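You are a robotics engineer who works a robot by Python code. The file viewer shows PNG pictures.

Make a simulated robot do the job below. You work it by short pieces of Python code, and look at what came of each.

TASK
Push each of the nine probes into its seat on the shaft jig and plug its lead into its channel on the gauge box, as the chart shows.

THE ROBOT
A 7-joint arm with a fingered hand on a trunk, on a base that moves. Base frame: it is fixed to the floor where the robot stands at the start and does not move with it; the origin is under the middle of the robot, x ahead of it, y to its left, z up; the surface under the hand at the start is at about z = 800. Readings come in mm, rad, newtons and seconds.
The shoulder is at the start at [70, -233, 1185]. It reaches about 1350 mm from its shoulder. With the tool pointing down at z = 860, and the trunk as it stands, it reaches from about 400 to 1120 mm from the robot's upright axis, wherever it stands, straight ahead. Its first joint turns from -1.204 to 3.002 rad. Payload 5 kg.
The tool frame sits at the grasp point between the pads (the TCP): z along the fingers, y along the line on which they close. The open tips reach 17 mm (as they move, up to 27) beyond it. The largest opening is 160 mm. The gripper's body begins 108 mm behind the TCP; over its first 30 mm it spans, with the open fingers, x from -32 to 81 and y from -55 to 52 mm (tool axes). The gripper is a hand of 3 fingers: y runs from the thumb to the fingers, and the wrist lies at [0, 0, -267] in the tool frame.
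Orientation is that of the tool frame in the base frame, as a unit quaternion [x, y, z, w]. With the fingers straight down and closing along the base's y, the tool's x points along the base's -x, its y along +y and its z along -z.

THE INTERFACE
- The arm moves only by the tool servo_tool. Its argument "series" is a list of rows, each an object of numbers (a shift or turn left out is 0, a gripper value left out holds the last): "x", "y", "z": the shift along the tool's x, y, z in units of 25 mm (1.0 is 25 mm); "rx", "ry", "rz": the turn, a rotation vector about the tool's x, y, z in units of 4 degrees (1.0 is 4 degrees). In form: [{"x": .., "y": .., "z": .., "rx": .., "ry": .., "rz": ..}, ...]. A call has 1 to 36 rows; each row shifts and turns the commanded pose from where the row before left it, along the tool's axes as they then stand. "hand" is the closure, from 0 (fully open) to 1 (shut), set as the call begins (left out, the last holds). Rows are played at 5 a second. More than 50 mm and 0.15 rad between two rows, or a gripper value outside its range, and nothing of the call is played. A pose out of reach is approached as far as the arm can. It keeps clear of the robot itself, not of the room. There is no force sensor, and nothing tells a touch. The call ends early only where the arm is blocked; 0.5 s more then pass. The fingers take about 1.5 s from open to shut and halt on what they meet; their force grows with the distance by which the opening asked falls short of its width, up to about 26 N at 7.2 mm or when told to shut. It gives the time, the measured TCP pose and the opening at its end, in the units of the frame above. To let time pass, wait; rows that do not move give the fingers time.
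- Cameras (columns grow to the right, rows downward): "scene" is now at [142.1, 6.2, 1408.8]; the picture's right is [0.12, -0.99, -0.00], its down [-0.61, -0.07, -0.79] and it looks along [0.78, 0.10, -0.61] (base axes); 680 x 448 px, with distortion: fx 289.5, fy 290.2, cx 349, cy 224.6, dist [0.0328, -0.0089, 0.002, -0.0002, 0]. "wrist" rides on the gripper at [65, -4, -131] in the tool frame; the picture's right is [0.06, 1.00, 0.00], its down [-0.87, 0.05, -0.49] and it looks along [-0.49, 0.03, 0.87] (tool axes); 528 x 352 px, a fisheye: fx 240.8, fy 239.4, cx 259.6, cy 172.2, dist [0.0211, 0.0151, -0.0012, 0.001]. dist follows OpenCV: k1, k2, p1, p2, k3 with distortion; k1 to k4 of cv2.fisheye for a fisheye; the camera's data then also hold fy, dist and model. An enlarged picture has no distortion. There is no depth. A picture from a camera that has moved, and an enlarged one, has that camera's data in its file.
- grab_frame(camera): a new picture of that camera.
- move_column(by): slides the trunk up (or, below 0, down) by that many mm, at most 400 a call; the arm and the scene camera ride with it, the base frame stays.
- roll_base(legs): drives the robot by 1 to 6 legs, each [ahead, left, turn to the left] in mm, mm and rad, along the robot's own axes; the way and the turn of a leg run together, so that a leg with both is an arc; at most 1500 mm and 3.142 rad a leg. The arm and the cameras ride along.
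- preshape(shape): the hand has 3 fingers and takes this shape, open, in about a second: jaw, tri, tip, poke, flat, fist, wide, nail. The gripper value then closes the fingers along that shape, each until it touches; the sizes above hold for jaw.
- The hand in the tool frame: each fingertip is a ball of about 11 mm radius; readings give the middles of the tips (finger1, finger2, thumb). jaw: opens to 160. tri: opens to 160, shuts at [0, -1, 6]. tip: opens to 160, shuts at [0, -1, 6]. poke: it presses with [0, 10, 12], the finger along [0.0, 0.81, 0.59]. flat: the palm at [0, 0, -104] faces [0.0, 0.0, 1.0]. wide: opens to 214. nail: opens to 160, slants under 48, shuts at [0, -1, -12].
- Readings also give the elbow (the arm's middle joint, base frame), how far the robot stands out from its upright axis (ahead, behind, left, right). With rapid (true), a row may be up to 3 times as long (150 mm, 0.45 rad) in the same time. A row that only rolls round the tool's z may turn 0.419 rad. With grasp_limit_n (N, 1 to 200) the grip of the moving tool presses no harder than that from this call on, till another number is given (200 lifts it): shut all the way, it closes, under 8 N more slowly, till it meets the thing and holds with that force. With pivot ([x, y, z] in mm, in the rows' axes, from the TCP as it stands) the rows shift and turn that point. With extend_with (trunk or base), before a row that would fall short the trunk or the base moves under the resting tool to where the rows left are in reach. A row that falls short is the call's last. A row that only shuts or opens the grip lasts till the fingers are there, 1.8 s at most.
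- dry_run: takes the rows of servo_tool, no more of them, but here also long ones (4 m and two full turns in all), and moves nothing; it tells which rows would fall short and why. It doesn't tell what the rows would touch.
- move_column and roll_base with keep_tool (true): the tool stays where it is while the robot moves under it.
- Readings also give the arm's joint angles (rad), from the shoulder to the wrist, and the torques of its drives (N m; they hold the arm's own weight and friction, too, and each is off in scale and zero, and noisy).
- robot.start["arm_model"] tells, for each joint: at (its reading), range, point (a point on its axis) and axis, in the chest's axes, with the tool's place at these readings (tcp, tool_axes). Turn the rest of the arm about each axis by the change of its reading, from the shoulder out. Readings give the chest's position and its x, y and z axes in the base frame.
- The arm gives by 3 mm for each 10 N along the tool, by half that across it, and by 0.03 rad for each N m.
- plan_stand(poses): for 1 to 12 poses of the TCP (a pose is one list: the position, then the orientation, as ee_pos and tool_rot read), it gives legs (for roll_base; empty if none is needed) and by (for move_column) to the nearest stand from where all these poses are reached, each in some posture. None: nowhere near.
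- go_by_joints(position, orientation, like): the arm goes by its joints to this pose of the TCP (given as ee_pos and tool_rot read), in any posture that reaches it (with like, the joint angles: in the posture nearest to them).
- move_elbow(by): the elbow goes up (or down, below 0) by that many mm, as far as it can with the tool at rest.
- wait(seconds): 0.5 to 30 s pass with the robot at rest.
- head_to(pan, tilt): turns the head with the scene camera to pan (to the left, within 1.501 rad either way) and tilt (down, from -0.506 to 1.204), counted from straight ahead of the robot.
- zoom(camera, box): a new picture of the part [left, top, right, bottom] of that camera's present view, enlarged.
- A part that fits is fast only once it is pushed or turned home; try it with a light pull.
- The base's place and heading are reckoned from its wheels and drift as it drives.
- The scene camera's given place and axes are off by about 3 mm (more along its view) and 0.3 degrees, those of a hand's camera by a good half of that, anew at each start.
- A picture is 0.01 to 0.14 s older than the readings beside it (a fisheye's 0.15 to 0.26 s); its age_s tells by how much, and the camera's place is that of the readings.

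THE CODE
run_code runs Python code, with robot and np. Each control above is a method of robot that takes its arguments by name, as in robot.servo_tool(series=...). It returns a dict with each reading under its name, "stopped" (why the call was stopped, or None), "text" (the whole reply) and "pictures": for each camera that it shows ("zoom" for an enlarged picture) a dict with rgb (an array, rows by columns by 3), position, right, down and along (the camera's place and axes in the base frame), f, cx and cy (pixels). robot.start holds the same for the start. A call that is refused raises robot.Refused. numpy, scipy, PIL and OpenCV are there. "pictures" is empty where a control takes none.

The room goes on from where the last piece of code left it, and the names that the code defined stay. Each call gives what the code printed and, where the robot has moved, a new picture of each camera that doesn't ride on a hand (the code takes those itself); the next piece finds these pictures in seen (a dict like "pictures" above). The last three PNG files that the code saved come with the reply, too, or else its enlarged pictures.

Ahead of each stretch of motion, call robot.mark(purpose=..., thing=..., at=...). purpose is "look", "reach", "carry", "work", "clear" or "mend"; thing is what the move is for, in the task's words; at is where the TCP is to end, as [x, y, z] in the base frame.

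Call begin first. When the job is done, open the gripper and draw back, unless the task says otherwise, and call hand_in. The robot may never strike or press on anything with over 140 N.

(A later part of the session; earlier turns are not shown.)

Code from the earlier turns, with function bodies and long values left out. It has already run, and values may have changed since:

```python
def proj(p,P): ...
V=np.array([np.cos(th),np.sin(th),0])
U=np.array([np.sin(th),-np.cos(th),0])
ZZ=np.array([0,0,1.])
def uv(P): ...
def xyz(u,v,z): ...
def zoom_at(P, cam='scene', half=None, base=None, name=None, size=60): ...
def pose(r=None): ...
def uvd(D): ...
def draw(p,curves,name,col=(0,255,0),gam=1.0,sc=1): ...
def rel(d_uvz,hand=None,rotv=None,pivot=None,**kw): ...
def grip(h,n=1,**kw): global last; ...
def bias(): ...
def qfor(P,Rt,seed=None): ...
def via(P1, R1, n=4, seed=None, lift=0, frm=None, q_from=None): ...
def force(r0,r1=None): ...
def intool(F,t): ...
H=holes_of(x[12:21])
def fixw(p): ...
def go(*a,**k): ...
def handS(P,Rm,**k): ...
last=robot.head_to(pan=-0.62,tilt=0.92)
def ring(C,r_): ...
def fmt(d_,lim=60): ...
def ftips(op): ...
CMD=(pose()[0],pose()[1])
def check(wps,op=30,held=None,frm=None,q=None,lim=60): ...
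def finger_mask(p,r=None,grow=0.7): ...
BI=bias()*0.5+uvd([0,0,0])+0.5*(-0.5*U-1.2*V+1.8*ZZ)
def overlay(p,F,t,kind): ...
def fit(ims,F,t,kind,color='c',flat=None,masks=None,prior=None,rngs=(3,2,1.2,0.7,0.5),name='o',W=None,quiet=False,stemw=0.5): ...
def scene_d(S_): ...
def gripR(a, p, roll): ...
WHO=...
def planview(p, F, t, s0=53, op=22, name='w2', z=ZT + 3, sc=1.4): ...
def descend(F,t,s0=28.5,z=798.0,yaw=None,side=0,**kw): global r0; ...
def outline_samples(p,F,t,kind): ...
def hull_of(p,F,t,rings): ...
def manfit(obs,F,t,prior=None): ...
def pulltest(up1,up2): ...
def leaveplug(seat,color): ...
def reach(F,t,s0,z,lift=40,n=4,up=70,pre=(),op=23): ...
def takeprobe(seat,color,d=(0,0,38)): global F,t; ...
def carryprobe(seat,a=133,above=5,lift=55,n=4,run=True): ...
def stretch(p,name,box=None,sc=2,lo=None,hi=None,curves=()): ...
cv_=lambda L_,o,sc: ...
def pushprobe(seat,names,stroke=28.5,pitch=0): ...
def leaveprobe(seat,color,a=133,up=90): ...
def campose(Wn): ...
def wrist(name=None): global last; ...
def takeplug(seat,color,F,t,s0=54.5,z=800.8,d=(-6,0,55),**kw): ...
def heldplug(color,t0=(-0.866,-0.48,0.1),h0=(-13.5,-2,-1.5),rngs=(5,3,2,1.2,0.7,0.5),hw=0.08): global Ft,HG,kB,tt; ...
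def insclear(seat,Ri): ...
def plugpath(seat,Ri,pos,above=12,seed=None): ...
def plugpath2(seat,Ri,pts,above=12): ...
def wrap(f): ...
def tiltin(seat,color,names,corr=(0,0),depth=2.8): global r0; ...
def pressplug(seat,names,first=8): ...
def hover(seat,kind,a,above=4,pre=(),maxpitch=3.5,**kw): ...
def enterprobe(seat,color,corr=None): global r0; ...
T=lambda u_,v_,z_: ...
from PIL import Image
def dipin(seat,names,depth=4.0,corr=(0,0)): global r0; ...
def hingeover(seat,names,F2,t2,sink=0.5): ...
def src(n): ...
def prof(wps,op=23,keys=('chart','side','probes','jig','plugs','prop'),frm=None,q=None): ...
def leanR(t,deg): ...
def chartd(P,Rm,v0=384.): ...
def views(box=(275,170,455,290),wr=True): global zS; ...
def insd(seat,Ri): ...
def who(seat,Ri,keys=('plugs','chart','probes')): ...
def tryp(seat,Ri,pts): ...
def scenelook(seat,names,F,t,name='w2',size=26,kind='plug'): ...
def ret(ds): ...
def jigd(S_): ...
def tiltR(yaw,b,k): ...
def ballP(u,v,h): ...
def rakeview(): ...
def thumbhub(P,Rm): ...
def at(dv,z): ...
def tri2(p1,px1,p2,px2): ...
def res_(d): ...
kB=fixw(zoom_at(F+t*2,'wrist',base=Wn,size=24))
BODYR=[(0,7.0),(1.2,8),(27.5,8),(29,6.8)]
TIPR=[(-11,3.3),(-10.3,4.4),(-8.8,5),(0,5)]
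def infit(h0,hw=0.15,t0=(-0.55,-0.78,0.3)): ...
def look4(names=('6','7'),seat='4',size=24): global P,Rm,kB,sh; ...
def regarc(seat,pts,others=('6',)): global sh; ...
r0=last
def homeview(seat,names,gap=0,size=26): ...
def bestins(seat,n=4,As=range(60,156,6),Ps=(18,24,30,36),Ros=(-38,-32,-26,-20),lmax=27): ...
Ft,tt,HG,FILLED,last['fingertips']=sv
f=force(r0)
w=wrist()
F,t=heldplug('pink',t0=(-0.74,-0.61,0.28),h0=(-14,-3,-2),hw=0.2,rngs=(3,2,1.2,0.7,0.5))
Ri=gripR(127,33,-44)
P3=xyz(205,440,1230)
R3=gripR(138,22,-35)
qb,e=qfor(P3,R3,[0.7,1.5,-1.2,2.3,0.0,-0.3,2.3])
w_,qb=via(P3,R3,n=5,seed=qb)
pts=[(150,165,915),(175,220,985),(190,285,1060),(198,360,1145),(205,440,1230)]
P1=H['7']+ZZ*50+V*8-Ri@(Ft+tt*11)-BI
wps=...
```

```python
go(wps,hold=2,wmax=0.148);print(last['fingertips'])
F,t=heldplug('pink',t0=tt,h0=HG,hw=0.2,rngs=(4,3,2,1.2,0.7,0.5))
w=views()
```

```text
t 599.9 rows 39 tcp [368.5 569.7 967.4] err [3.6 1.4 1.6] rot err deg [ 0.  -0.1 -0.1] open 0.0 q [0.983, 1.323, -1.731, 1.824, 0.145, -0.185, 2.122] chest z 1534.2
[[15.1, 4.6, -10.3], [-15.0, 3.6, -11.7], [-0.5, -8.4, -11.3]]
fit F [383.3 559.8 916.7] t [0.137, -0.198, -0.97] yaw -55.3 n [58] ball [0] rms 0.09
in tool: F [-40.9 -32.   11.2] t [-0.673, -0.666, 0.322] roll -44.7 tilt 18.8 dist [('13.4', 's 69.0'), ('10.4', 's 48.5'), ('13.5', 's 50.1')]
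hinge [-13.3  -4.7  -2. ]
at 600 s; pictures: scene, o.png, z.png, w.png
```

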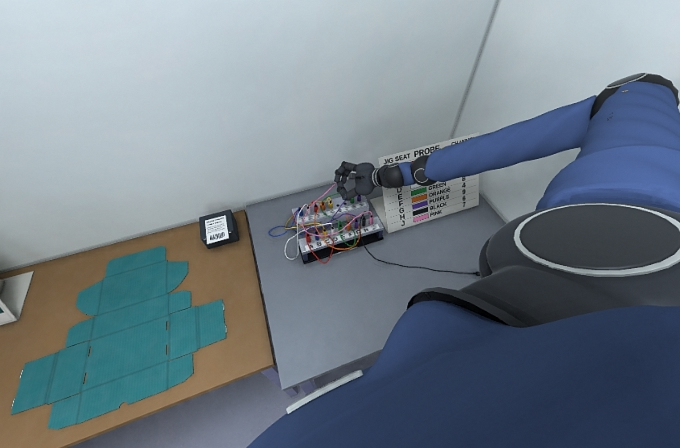

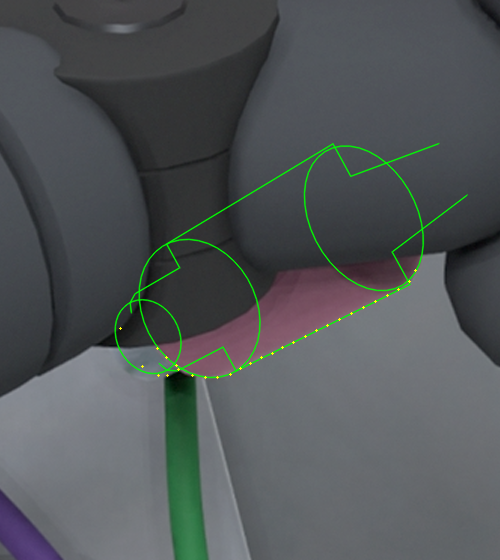

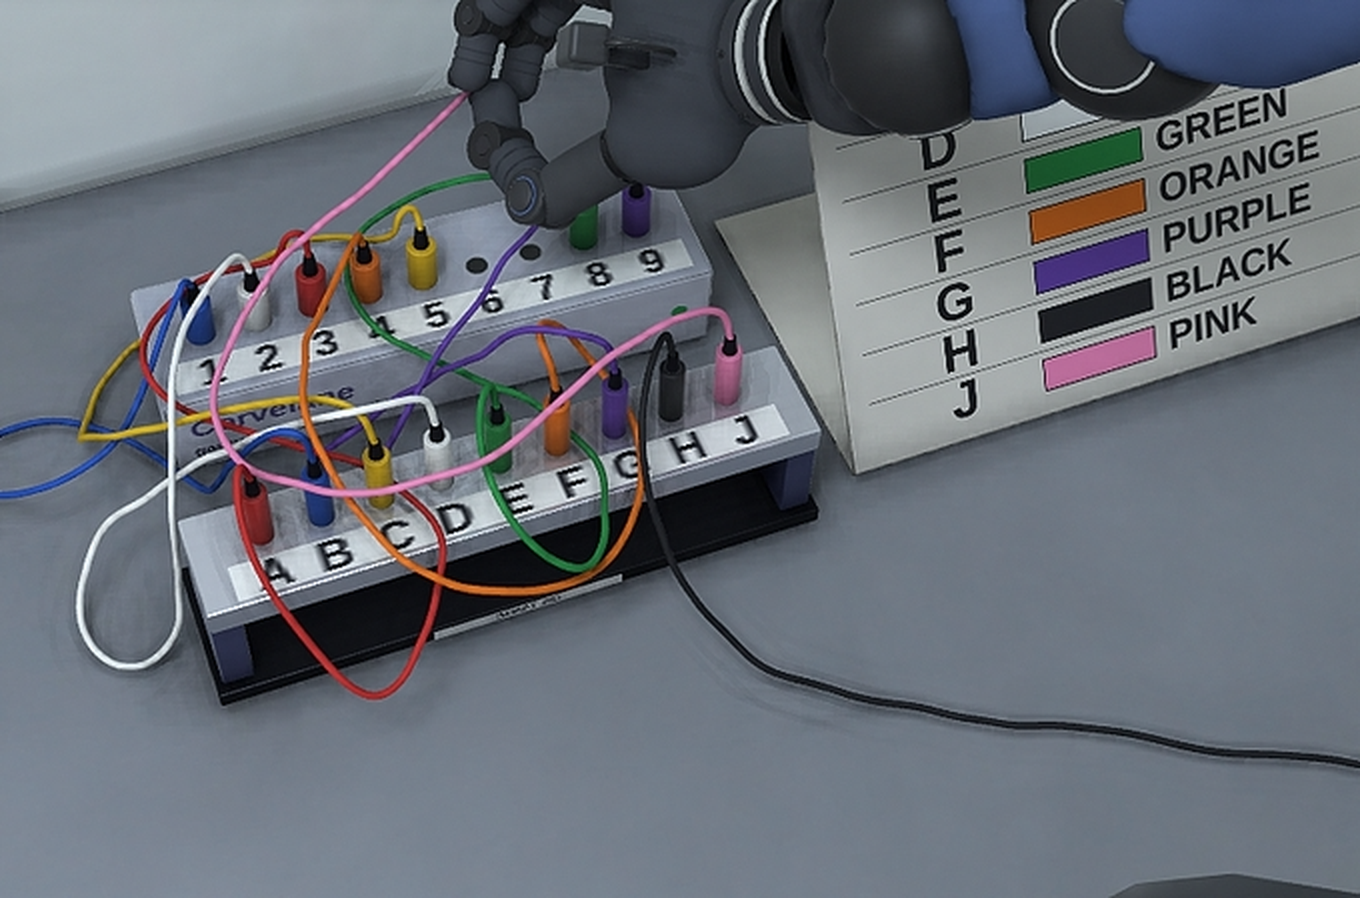

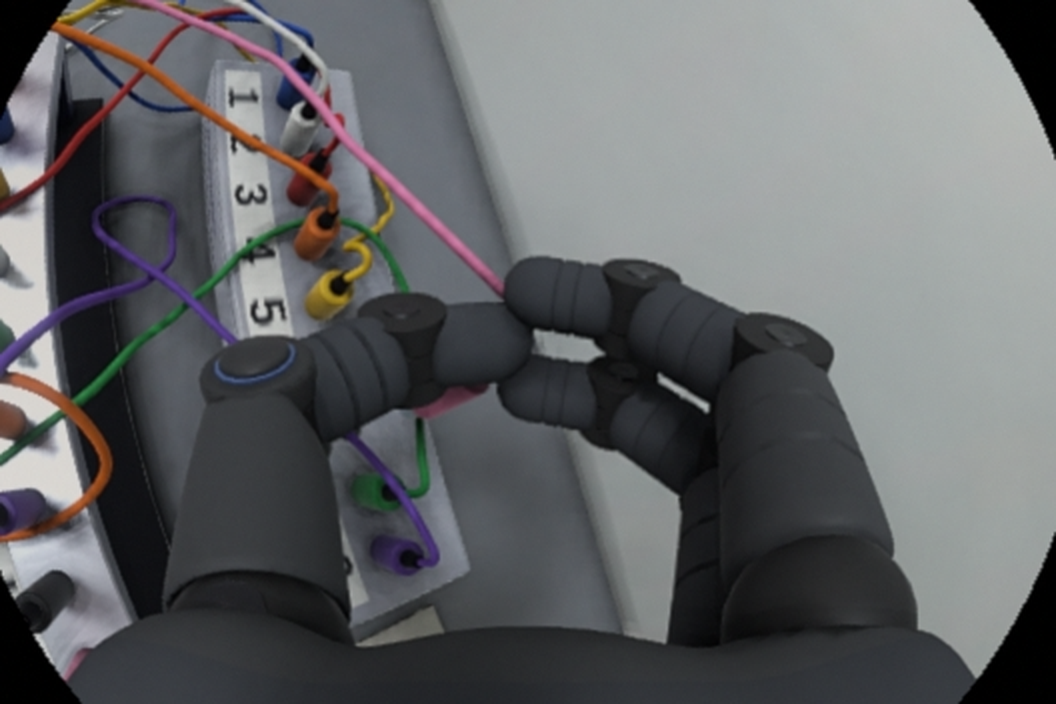

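```python
ww=fixw(w)
def leadtri(pw,pts,ps,poly):
    poly=np.array(poly,float);S_=np.concatenate([np.linspace(a,b,12) for a,b in zip(poly,poly[1:])])
    for px in pts:
        best=min((tri2(pw,np.array(px)/2,ps,q/2) for q in S_),key=lambda r:r[1]);print('  ',uv(best[0]),round(best[1],1))
print('purple');leadtri(ww,[(228,338),(352,438),(380,470),(405,500)],zS,[(612,163),(582,182),(548,212),(533,228),(515,250),(500,270),(485,300),(460,335),(435,365)])
print('green');leadtri(ww,[(402,280),(421,425),(424,470)],zS,[(575,166),(540,170),(485,176),(440,187),(400,203),(370,222)])
print(uv(H['7']),uv(H['6']))
k=fixw(zoom_at(H['8']+ZZ*20-U*10,'wrist',base=w,size=50));draw(k,overlay(k,H['8'],-ZZ,'plug')+overlay(k,H['9'],-ZZ,'plug')+[proj(k,ring(H['7'],5.8))],'w2',gam=0.55,sc=1.6)
```

```text
purple
   [338.3 500.5 879.5] 0.1
   [389.5 532.1 903.8] 0.2
   [403.6 537.4 907.6] 0.3
   [416.8 541.3 911.6] 0.3
green
   [329.2 579.8 890. ] 0.3
   [393.  557.5 910.8] 1.0
   [408.8 552.5 912.1] 0.4
[387.  549.7 857.2] [356.8 551.  857.2]
at 600 s; pictures: w2.png
```

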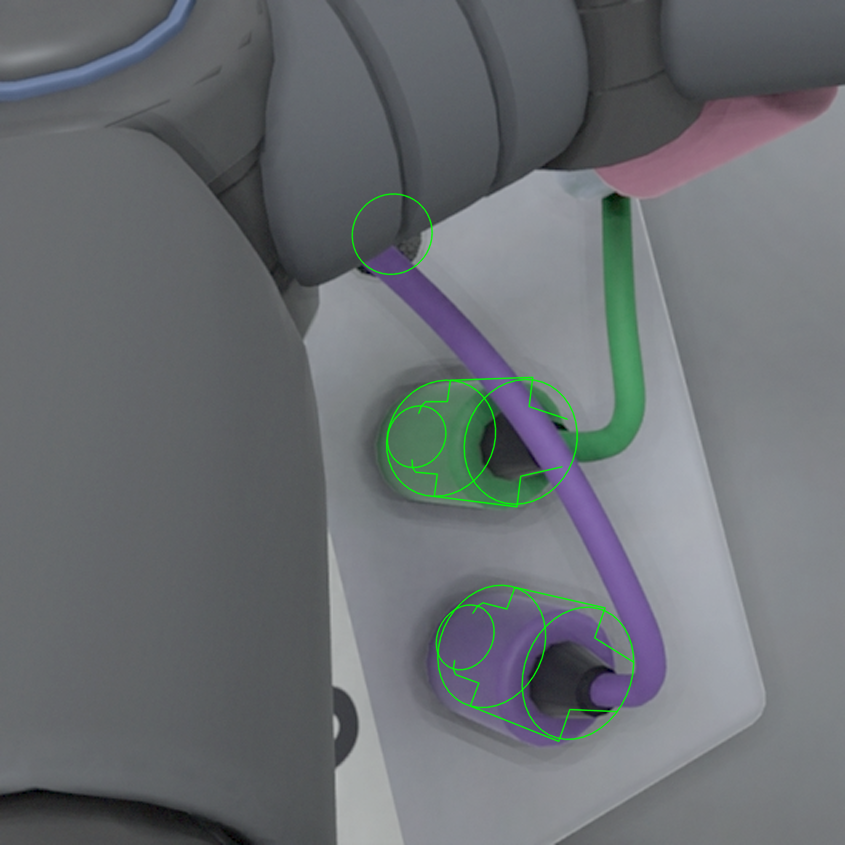

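```python
def regplug(names,Wn=None,show='t'):
    Wn=Wn or wrist();out=[];tiles=[]
    for c_ in names:
        k=fixw(zoom_at(H[c_]+ZZ*10,'wrist',base=Wn,size=26))
        F2,t2=fit([k],H[c_]-V*1.3,-ZZ,'plug',WHO[c_],masks=[finger_mask(k,grow=2)],rngs=(2.5,1.8,1.2,0.7,0.5),stemw=0,quiet=True,name='t',prior=lambda F2,t2:np.r_[3*(F2-H[c_])[2],0.4*30*t2[:2]])
        out.append(H[c_]-F2);print('  ',c_,'shift',uvd(out[-1]),'lean',np.degrees(uvd(t2*100)[:2]/100).round(1));tiles.append(np.array(Image.open('t.png')))
    Image.fromarray(np.concatenate(tiles,1)).save('t.png');return np.mean(out,0)
sh=regplug(['8','9'])
print(insd('7',CMD[1]))
```

```text
8 shift [0.  1.4 0. ] lean [0.7 0.6]
   9 shift [-0.2  1.6  0. ] lean [1.9 2.1]
(np.float64(14.25770889537071), {'table': np.float64(84.69686711391557), 'wall': np.float64(155.38858967378144), 'side': np.float64(421.1209360625606), 'box': np.float64(25.196867113915573), 'jig': np.float64(33.58708356806251), 'chart': np.float64(21.896776248496266), 'black': np.float64(399.03724052534767), 'probes': np.float64(18.933925143580353), 'plugs': np.float64(6.240474428307206), 'prop': np.float64(81.19146919114701)})
at 600 s; pictures: t.png
```

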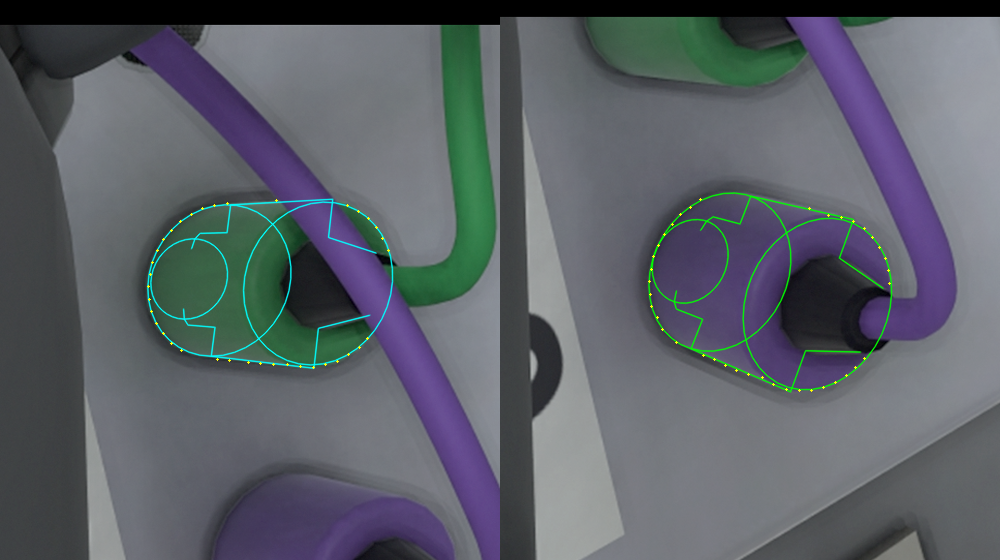

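```python
robot.mark(purpose='work',thing='push pink plug into channel 7',at=[float(x) for x in H['7']+ZZ*45])
P,Rm=pose();tip=P+Rm@(Ft+11*tt)+sh-H['7'];print(uvd(tip));P0,R0=CMD
r0=last
go([(P0-tip+ZZ*46-V*4,R0),(P0-tip+ZZ*28-V*4,R0),(P0-tip+ZZ*7,R0)],vmax=9,hold=2);print(force(r0),last['fingertips'])
def look7(seat,names,color,size=24,refit=True):
    global P,Rm,sh,kB,Ft,tt,HG
    Wn=wrist();P,Rm=pose();sh=regplug(names,Wn)
    F=P+Rm@Ft+sh;t=Rm@tt
    kB=fixw(zoom_at(F-sh-t*4,'wrist',base=Wn,size=size));kB['position']=kB['position']+sh
    draw(kB,overlay(kB,F,t,'plug')+[proj(kB,ring(H[seat],5.8))],'w2',gam=0.55,sc=2)
    print('tip-hole',uvd(F+t*11-H[seat]),'lean',np.degrees(np.arcsin(uvd(t*100)[:2]/100)).round(1),'hinge-hole',uvd(F-41*t-H[seat]));return F,t
F,t=look7('7',['8','9'],'pink')
s=scenelook('7',['6'],F,t,name='z',size=55)
```

```text
[-2.3  9.5 48.8]
t 602.0 rows 10 tcp [368.9 561.2 925.6] err [1.7 2.4 1.6] rot err deg [-0.  -0.2  0. ] open 0.0 q [0.918, 1.285, -1.737, 1.775, 0.213, -0.171, 2.098] chest z 1534.2
[-2.   3.1 -2.2] [[15.1, 4.6, -10.3], [-15.0, 3.6, -11.7], [-0.5, -8.4, -11.3]]
   8 shift [0.2 1.7 0. ] lean [0.7 0.8]
   9 shift [-0.   1.9  0. ] lean [2.1 2.5]
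tip-hole [-0.6 -0.5  5.8] lean [  8.  -11.5] hinge-hole [-7.8  9.8 56.3]
  reg ['6'] shift [-0.1  0.2  0.2] max res 0.0
at 602 s; pictures: scene, t.png, w2.png, z.png
```

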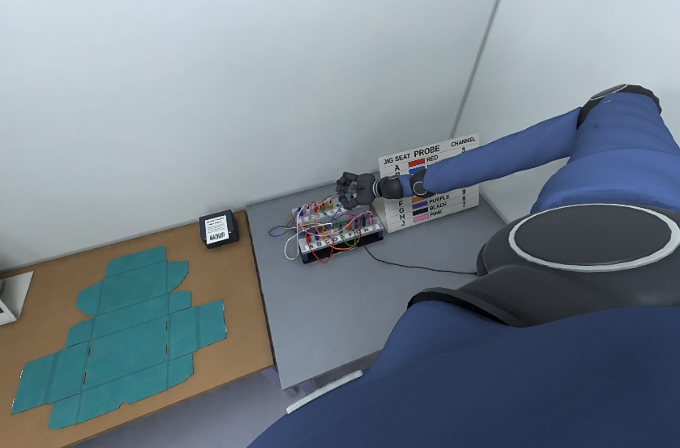

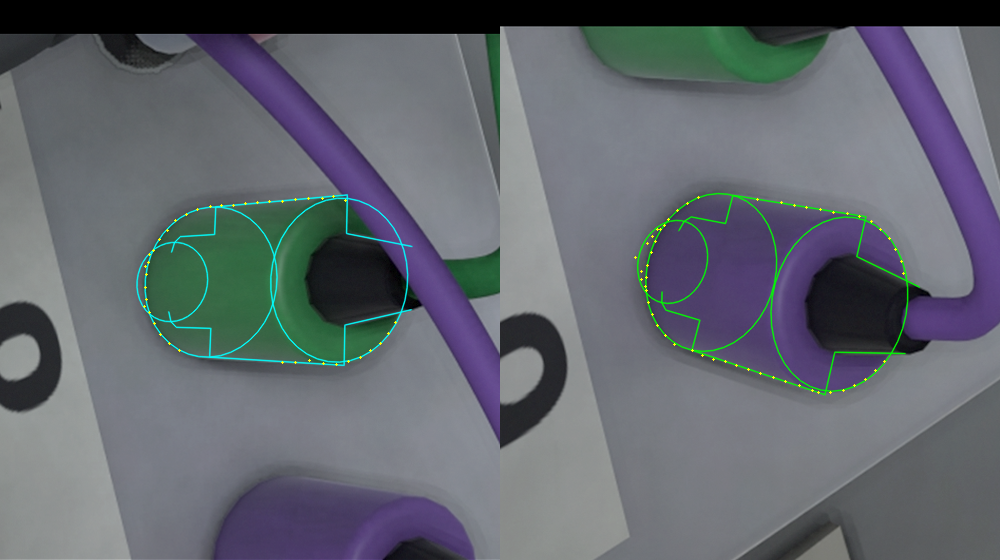

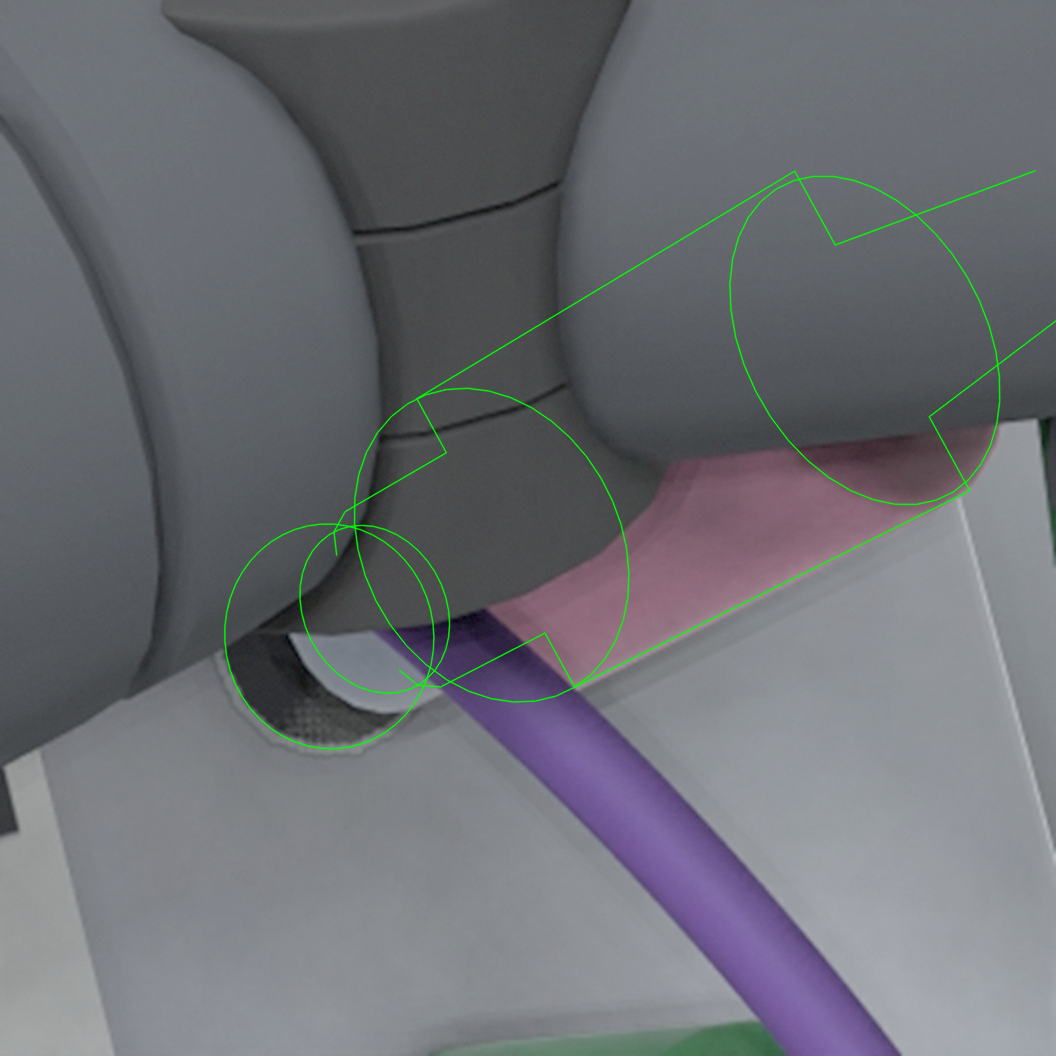

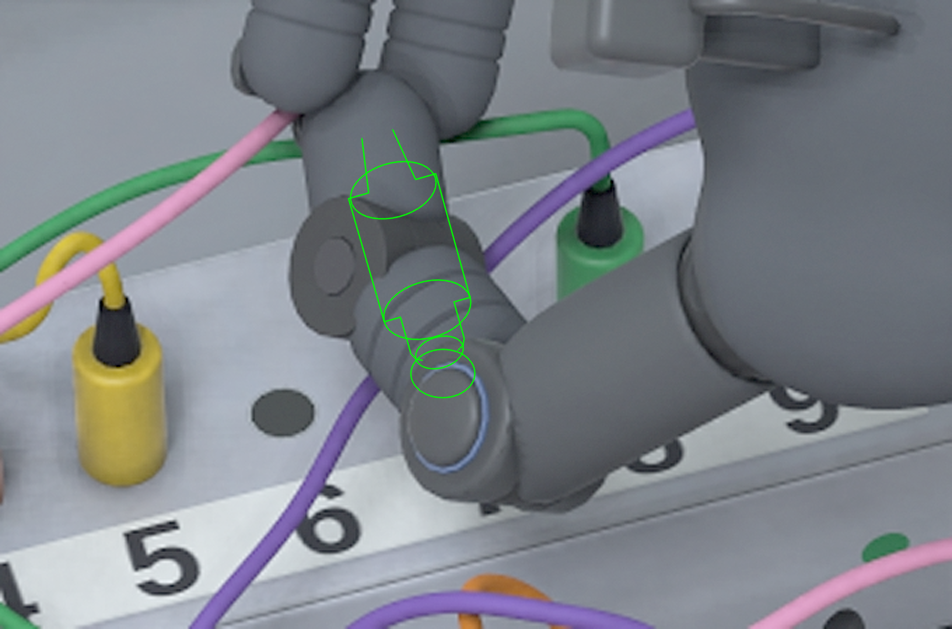

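```python
def infit(seat,pb,pt,h0,hw=0.15):
    h0=np.array(h0,float);F0=P+sh+Rm@(h0+41*tt)
    F2,t2=manfit([(kB,BODYR,np.array(pb)/2,1),(kB,TIPR,np.array(pt)/2,1.5)],F0,Rm@tt,prior=lambda F2,t2:hw*(Rm.T@(F2-41*t2-P-sh)-h0))
    a,b_=intool(F2-sh,t2);print('hinge',(a-41*b_).round(1),'tip-hole',uvd(F2+11*t2-H[seat]),'lean',np.degrees(np.arcsin(uvd(t2*100)[:2]/100)).round(1));return F2,t2
regarc('7',np.array([(221,655),(240,705),(280,740),(330,752),(375,742),(408,715)])/2)
pb=[(590,683),(650,652),(750,601),(850,550),(940,504),(975,475),(995,432)]
pt=[(290,636),(305,668),(335,695),(375,711),(410,708),(440,692)]
for h0 in [(-15,-4,0),(-11,-3,-5),(-13.3,-3.5,-2.2)]: F,t=infit('7',pb,pt,h0)
Ft,tt=intool(F-sh,t);HG=Ft-41*tt
draw(kB,overlay(kB,F,t,'plug')+[proj(kB,ring(H['7'],5.8))],'w2',gam=0.55,sc=1.5)
```

```text
arc shift [-0.2  0.3 -0.2] [-0.1 -0.1  0.1  0.1 -0.  -0.1  0.   0.  -0. ]
rms 0.07
in tool: F [-41.8 -32.5  11.5] t [-0.669, -0.694, 0.266] roll -46.0 tilt 15.4 dist [('15.6', 's 69.6'), ('11.9', 's 49.2'), ('16.2', 's 50.4')]
hinge [-14.4  -4.    0.6] tip-hole [-0.3 -1.   4.8] lean [  8.9 -15. ]
rms 0.10
in tool: F [-38.8 -31.7   7.6] t [-0.68, -0.67, 0.298] roll -44.6 tilt 17.3 dist [('12.1', 's 66.3'), ('10.4', 's 45.6'), ('11.4', 's 47.3')]
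hinge [-10.9  -4.2  -4.6] tip-hole [-0.5 -2.9  9.1] lean [  8.9 -12.6]
rms 0.08
in tool: F [-40.5 -32.1   9.8] t [-0.675, -0.683, 0.28] roll -45.4 tilt 16.2 dist [('13.8', 's 68.2'), ('11.0', 's 47.6'), ('14.0', 's 49.1')]
hinge [-12.8  -4.1  -1.7] tip-hole [-0.4 -1.8  6.7] lean [  8.9 -13.9]
in tool: F [-40.5 -32.1   9.8] t [-0.675, -0.683, 0.28] roll -45.4 tilt 16.2 dist [('13.8', 's 68.2'), ('11.0', 's 47.6'), ('14.0', 's 49.1')]
at 602 s; pictures: w2.png
```

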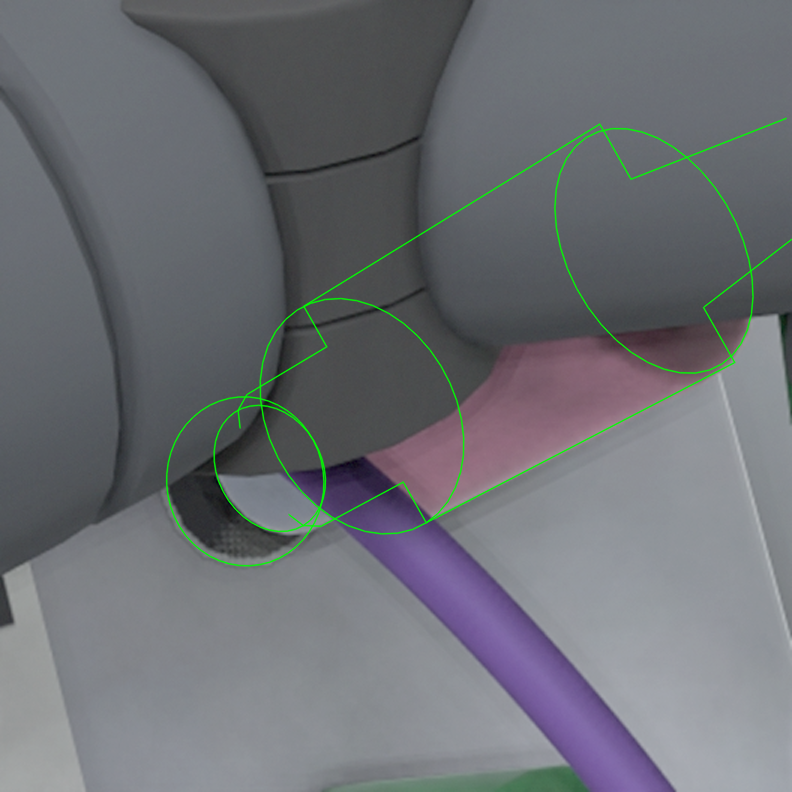

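```python
tip=F+t*11-H['7'];D=-tip*np.array([1,1,0]);r0=last;P0,R0=CMD
go([(P0+D-ZZ*2,R0),(P0+D-ZZ*(tip[2]+3.8),R0)],vmax=4,hold=1);print(force(r0),last['fingertips'])
F,t=look7('7',['8','9'],'pink')
```

```text
t 603.3 rows 6 tcp [368.9 561.  915.5] err [1.3 0.3 2. ] rot err deg [-0.  -0.2  0. ] open 0.0 q [0.906, 1.272, -1.737, 1.756, 0.223, -0.164, 2.096] chest z 1534.2
[-0.8  0.6  1.8] [[15.1, 4.6, -10.3], [-15.0, 3.6, -11.7], [-0.5, -8.4, -11.3]]
   8 shift [-0.1  2.5  0. ] lean [0.4 0.3]
   9 shift [-0.6  2.6  0. ] lean [1.6 2. ]
tip-hole [-0.6 -1.3 -0.6] lean [  8.9 -13.8] hinge-hole [-8.7 11.1 49.2]
at 603 s; pictures: scene, t.png, w2.png
```

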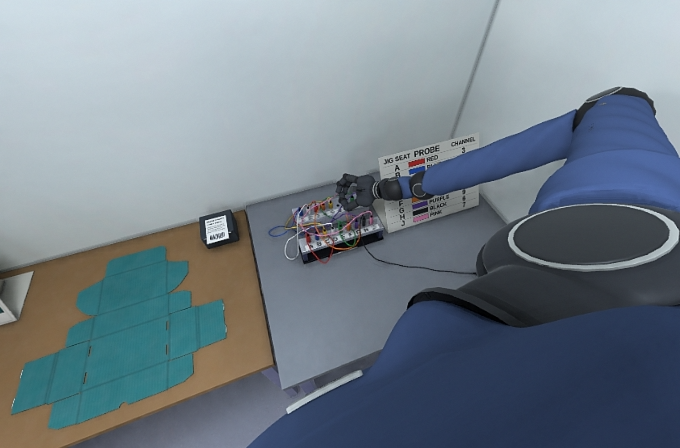

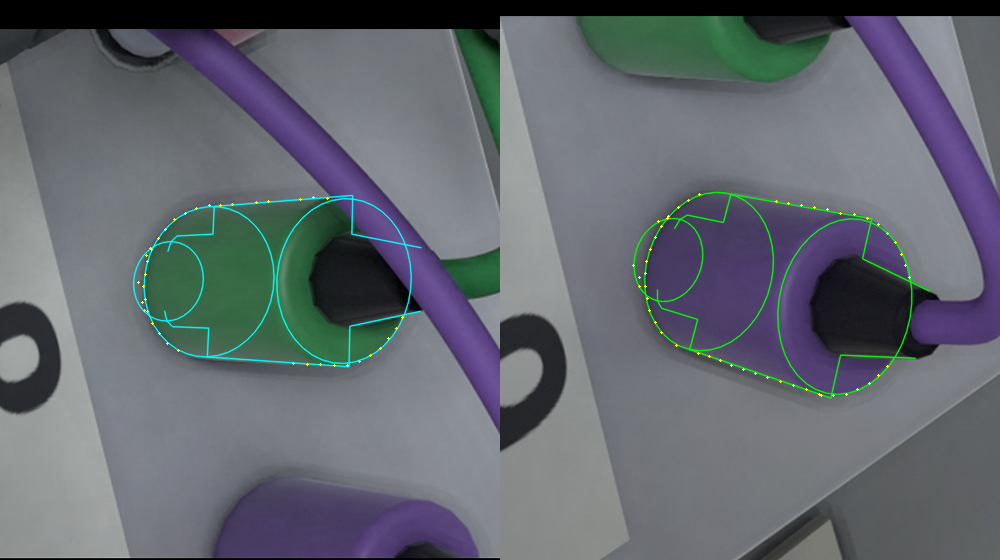

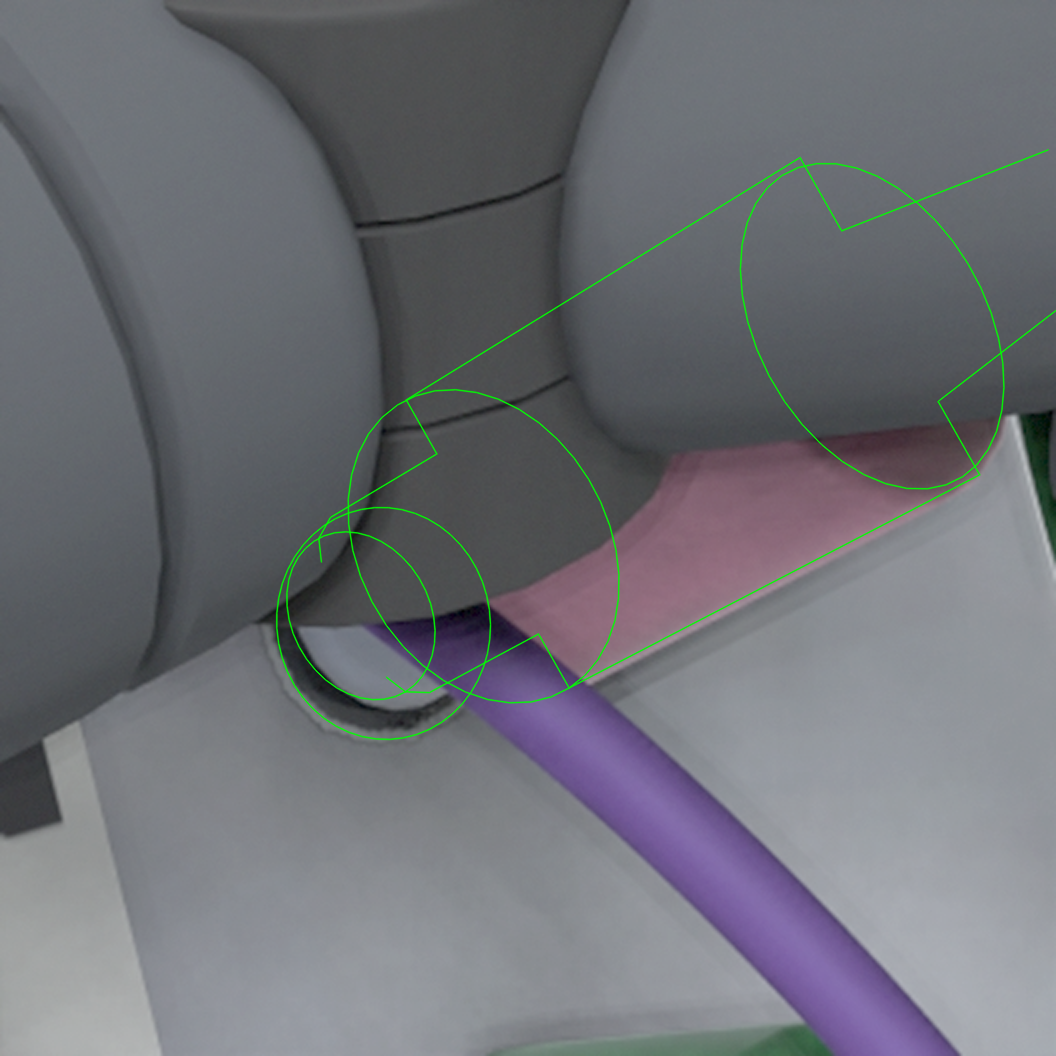

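```python
rel([0.4,0.3,-2.5],vmax=3,hold=1);print(force(r0),last['fingertips'])
F,t=look7('7',['8','9'],'pink')
```

```text
t 604.5 rows 4 tcp [369.5 563.7 914.7] err [1.5 2.8 3.7] rot err deg [ 0.1 -0.1  0.1] open 0.0 q [0.904, 1.269, -1.735, 1.751, 0.223, -0.162, 2.094] chest z 1534.2
[-0.6  0.8  6.6] [[15.1, 4.6, -10.3], [-14.6, 4.7, -12.5], [-0.5, -8.4, -11.3]]
   8 shift [-0.5  1.8  0. ] lean [0.9 0.8]
   9 shift [-0.7  2.   0. ] lean [2.2 2.6]
tip-hole [-0.8  0.5 -3.8] lean [  9.  -13.8] hinge-hole [-8.9 12.9 46.1]
at 605 s; pictures: scene, t.png, w2.png
```

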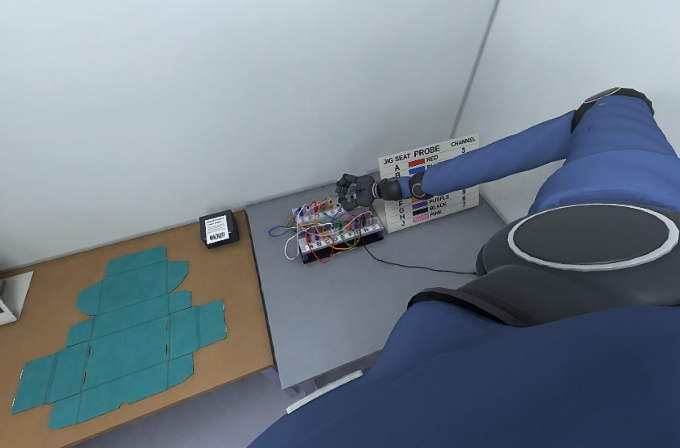

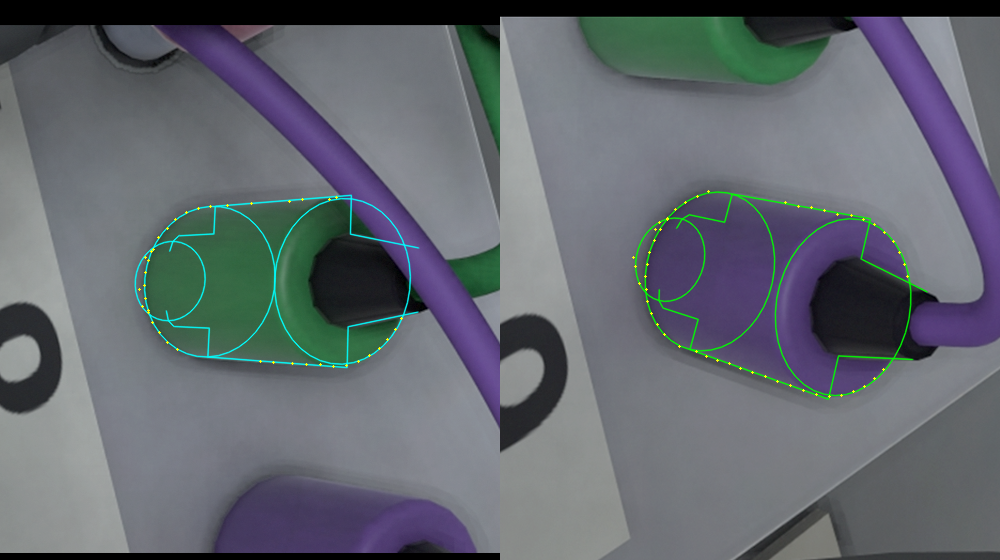

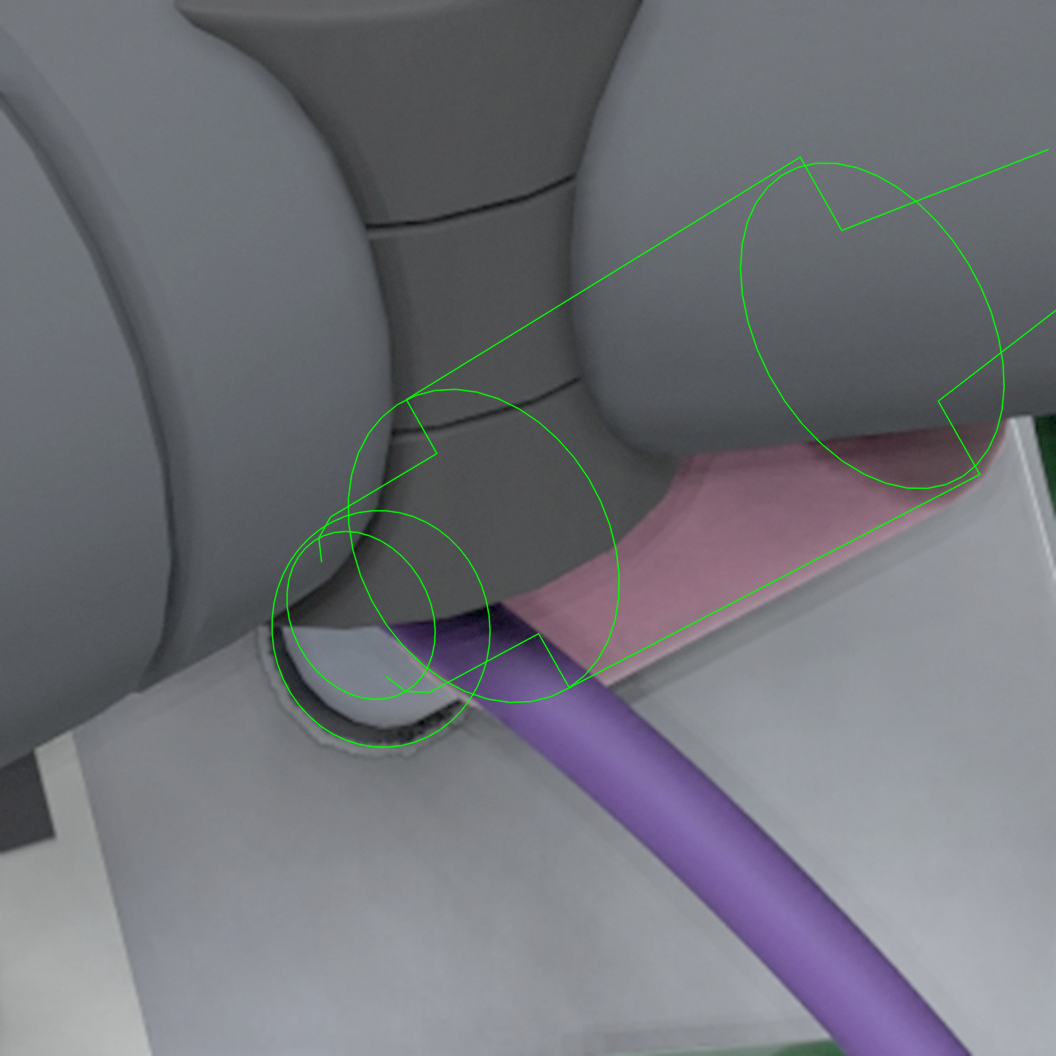

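```python
D=-(F-41*t-H['7'])*np.array([1,1,0]);P0,R0=CMD
go([(P0+D*0.5+ZZ*0.8,R0),(P0+D-ZZ*0.8,R0)],vmax=4,hold=1);print(force(r0),last['fingertips'])
def homeview2(seat,names,gap=0,size=26):
    Wn=wrist();sh=regplug(names,Wn)
    g=fixw(zoom_at(H[seat]+ZZ*14,'wrist',base=Wn,size=size));g['position']=g['position']+sh
    draw(g,overlay(g,H[seat]+ZZ*gap,-ZZ,'plug')+[proj(g,ring(H[seat],5.8))],'w2',gam=0.55,sc=1.6);return g
g=homeview2('7',['8'],gap=5)
s=scenelook('7',['6'],H['7']+ZZ*5,-ZZ,name='z',size=55)
```

```text
t 606.0 rows 7 tcp [378.  550.8 912.4] err [1.1 2.7 2.2] rot err deg [ 0.1 -0.1  0.1] open 0.0 q [0.906, 1.285, -1.763, 1.765, 0.251, -0.159, 2.089] chest z 1536.3
[-2.4  2.1  5.5] [[15.1, 4.6, -10.3], [-14.6, 4.7, -12.5], [-0.5, -8.4, -11.3]]
   8 shift [-1.1  1.9  0. ] lean [-1.2  1.2]
  reg ['6'] shift [-0.   0.2  0.1] max res 0.0
at 606 s; pictures: scene, t.png, w2.png, z.png
```

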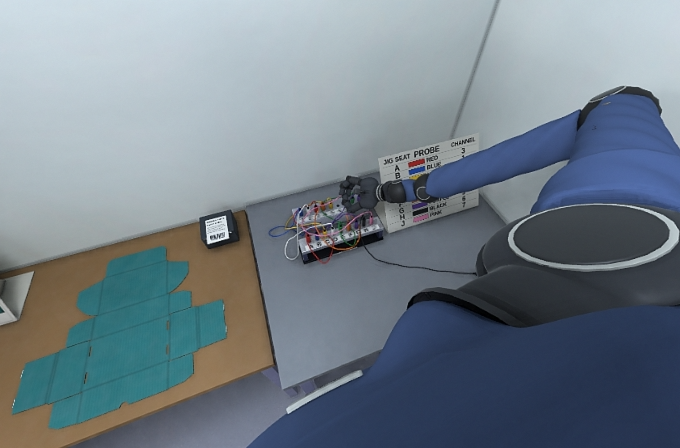

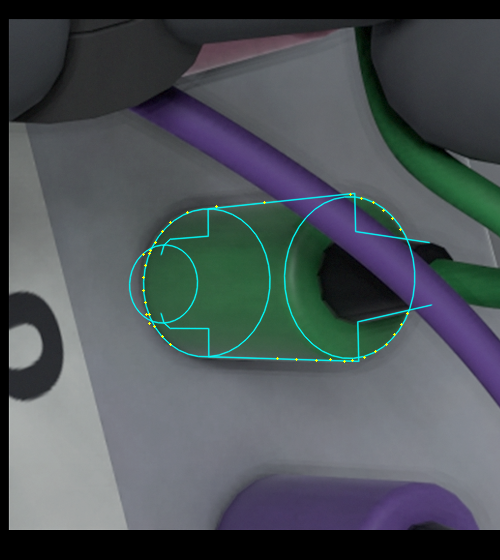

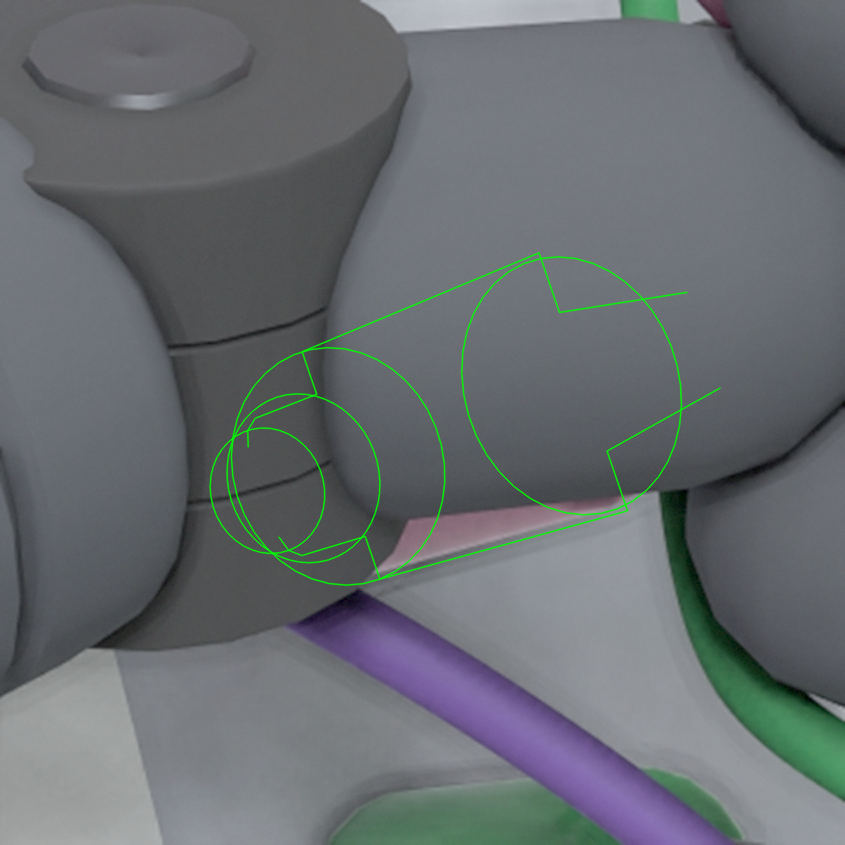

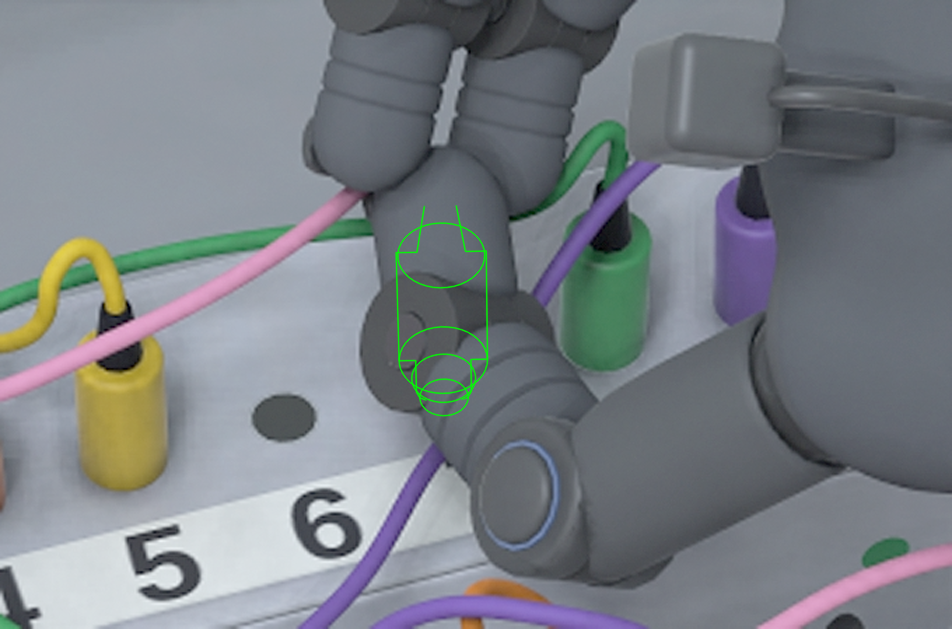

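```python
rel([0.5,-0.5,-7],vmax=3,hold=0);f=force(r0);print(f,last['fingertips'])
for i in range(3):
    if f[2]<18:
        rel([0,0,-float(np.clip((21-f[2])/1.9,2,4.5))],vmax=3,hold=0);f=force(r0);print(f,last['fingertips'])
g=homeview2('7',['8'],gap=0)
P,Rm=pose();print(fmt(scene_d(handS(P,Rm,ft=last['fingertips'])),30))
s=scenelook('7',['6'],H['7'],-ZZ,name='z',size=55)
```

```text
t 607.1 rows 4 tcp [378.9 549.7 907.5] err [1.6 2.2 4.3] rot err deg [ 0.1 -0.1  0.1] open 0.0 q [0.897, 1.281, -1.763, 1.756, 0.258, -0.155, 2.087] chest z 1536.3
[-2.8  3.1  7.1] [[15.1, 4.6, -10.3], [-14.6, 4.7, -12.5], [-0.5, -8.4, -11.3]]
t 607.9 rows 3 tcp [378.4 551.6 906. ] err [1.  4.1 7.3] rot err deg [ 0.2 -0.4  0. ] open 0.0 q [0.894, 1.276, -1.761, 1.749, 0.262, -0.152, 2.086] chest z 1536.7
[-3.1  3.9 16.3] [[15.1, 4.6, -10.3], [-15.1, 5.7, -11.8], [0.1, -6.5, -12.2]]
t 608.7 rows 3 tcp [378.1 551.6 905.6] err [0.8 4.  9.3] rot err deg [ 0.1 -0.5 -0. ] open 0.0 q [0.894, 1.274, -1.759, 1.749, 0.264, -0.152, 2.086] chest z 1536.6
[-3.1  3.7 19.5] [[15.4, 6.0, -9.6], [-15.1, 5.7, -11.8], [0.1, -7.6, -13.2]]
   8 shift [-1.7  0.4  0. ] lean [-1.2  1.4]
{'box': 27, 'chart': 22, 'probes': 17, 'plugs': 5}
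  reg ['6'] shift [0.  0.2 0.1] max res 0.0
at 609 s; pictures: scene, t.png, w2.png, z.png
```

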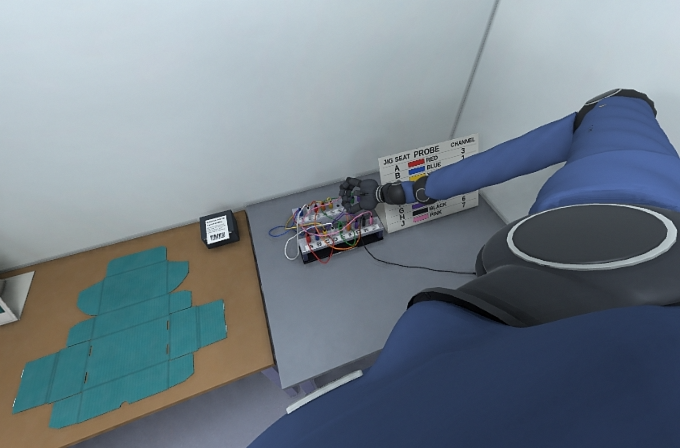

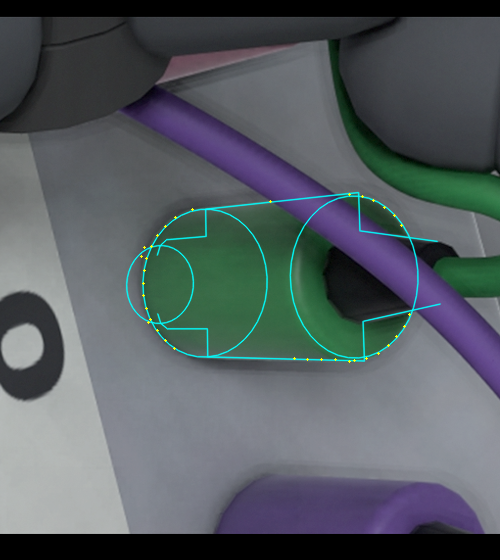

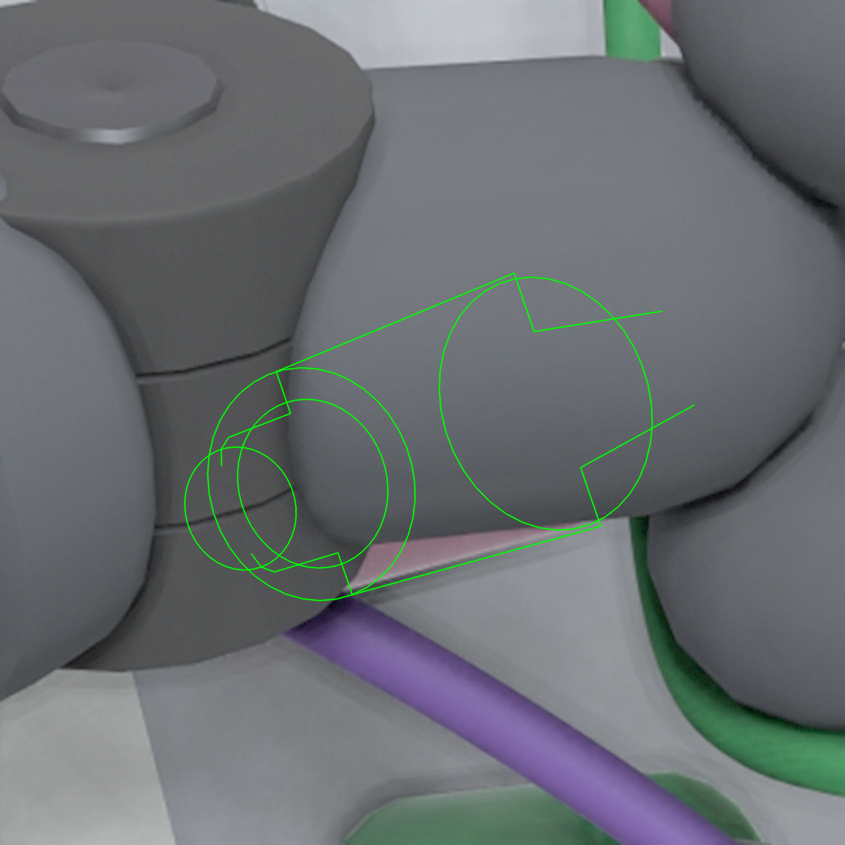

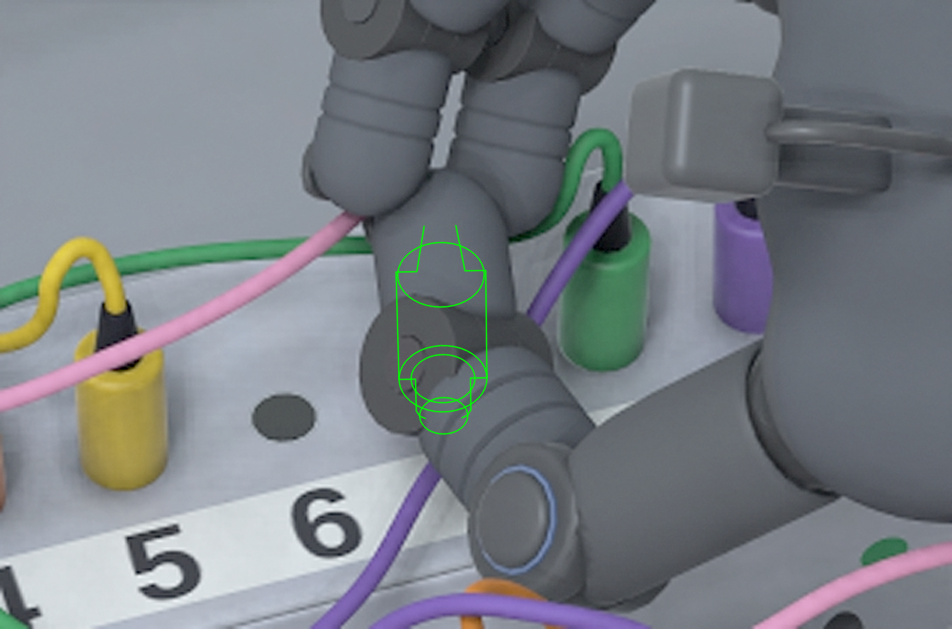

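```python
pulltest(9,4)
g=homeview2('7',['8'],gap=0)
FILLED.add('7');P0,R0=CMD;z_=R0[:,2];b=bias()
wr=[(P0-z_*5+ZZ*10,R0),(P0-z_*12+ZZ*34,R0),(P0-z_*45+ZZ*85-U*10,R0)]
for op in (13,18): print(op,[fmt(scene_d(handS(P+b,R0,ft=ftips(op))),25) for P in [P0]+[w_[0] for w_ in wr]])
```

```text
unloaded [-3.6  3.7  1.4] [378.6 548.8 907.7]
pull [-2.1  3.3 -2.5] [378.8 549.3 908.1]
   8 shift [0.3 1.2 0. ] lean [-1.   1.7]
13 [{'box': 22, 'chart': 24, 'probes': 18, 'plugs': 7}, {'plugs': 15}, {}, {}]
18 [{'box': 21, 'jig': 24, 'chart': 24, 'probes': 18, 'plugs': 9}, {'plugs': 16}, {}, {}]
at 611 s; pictures: scene, t.png, w2.png
```

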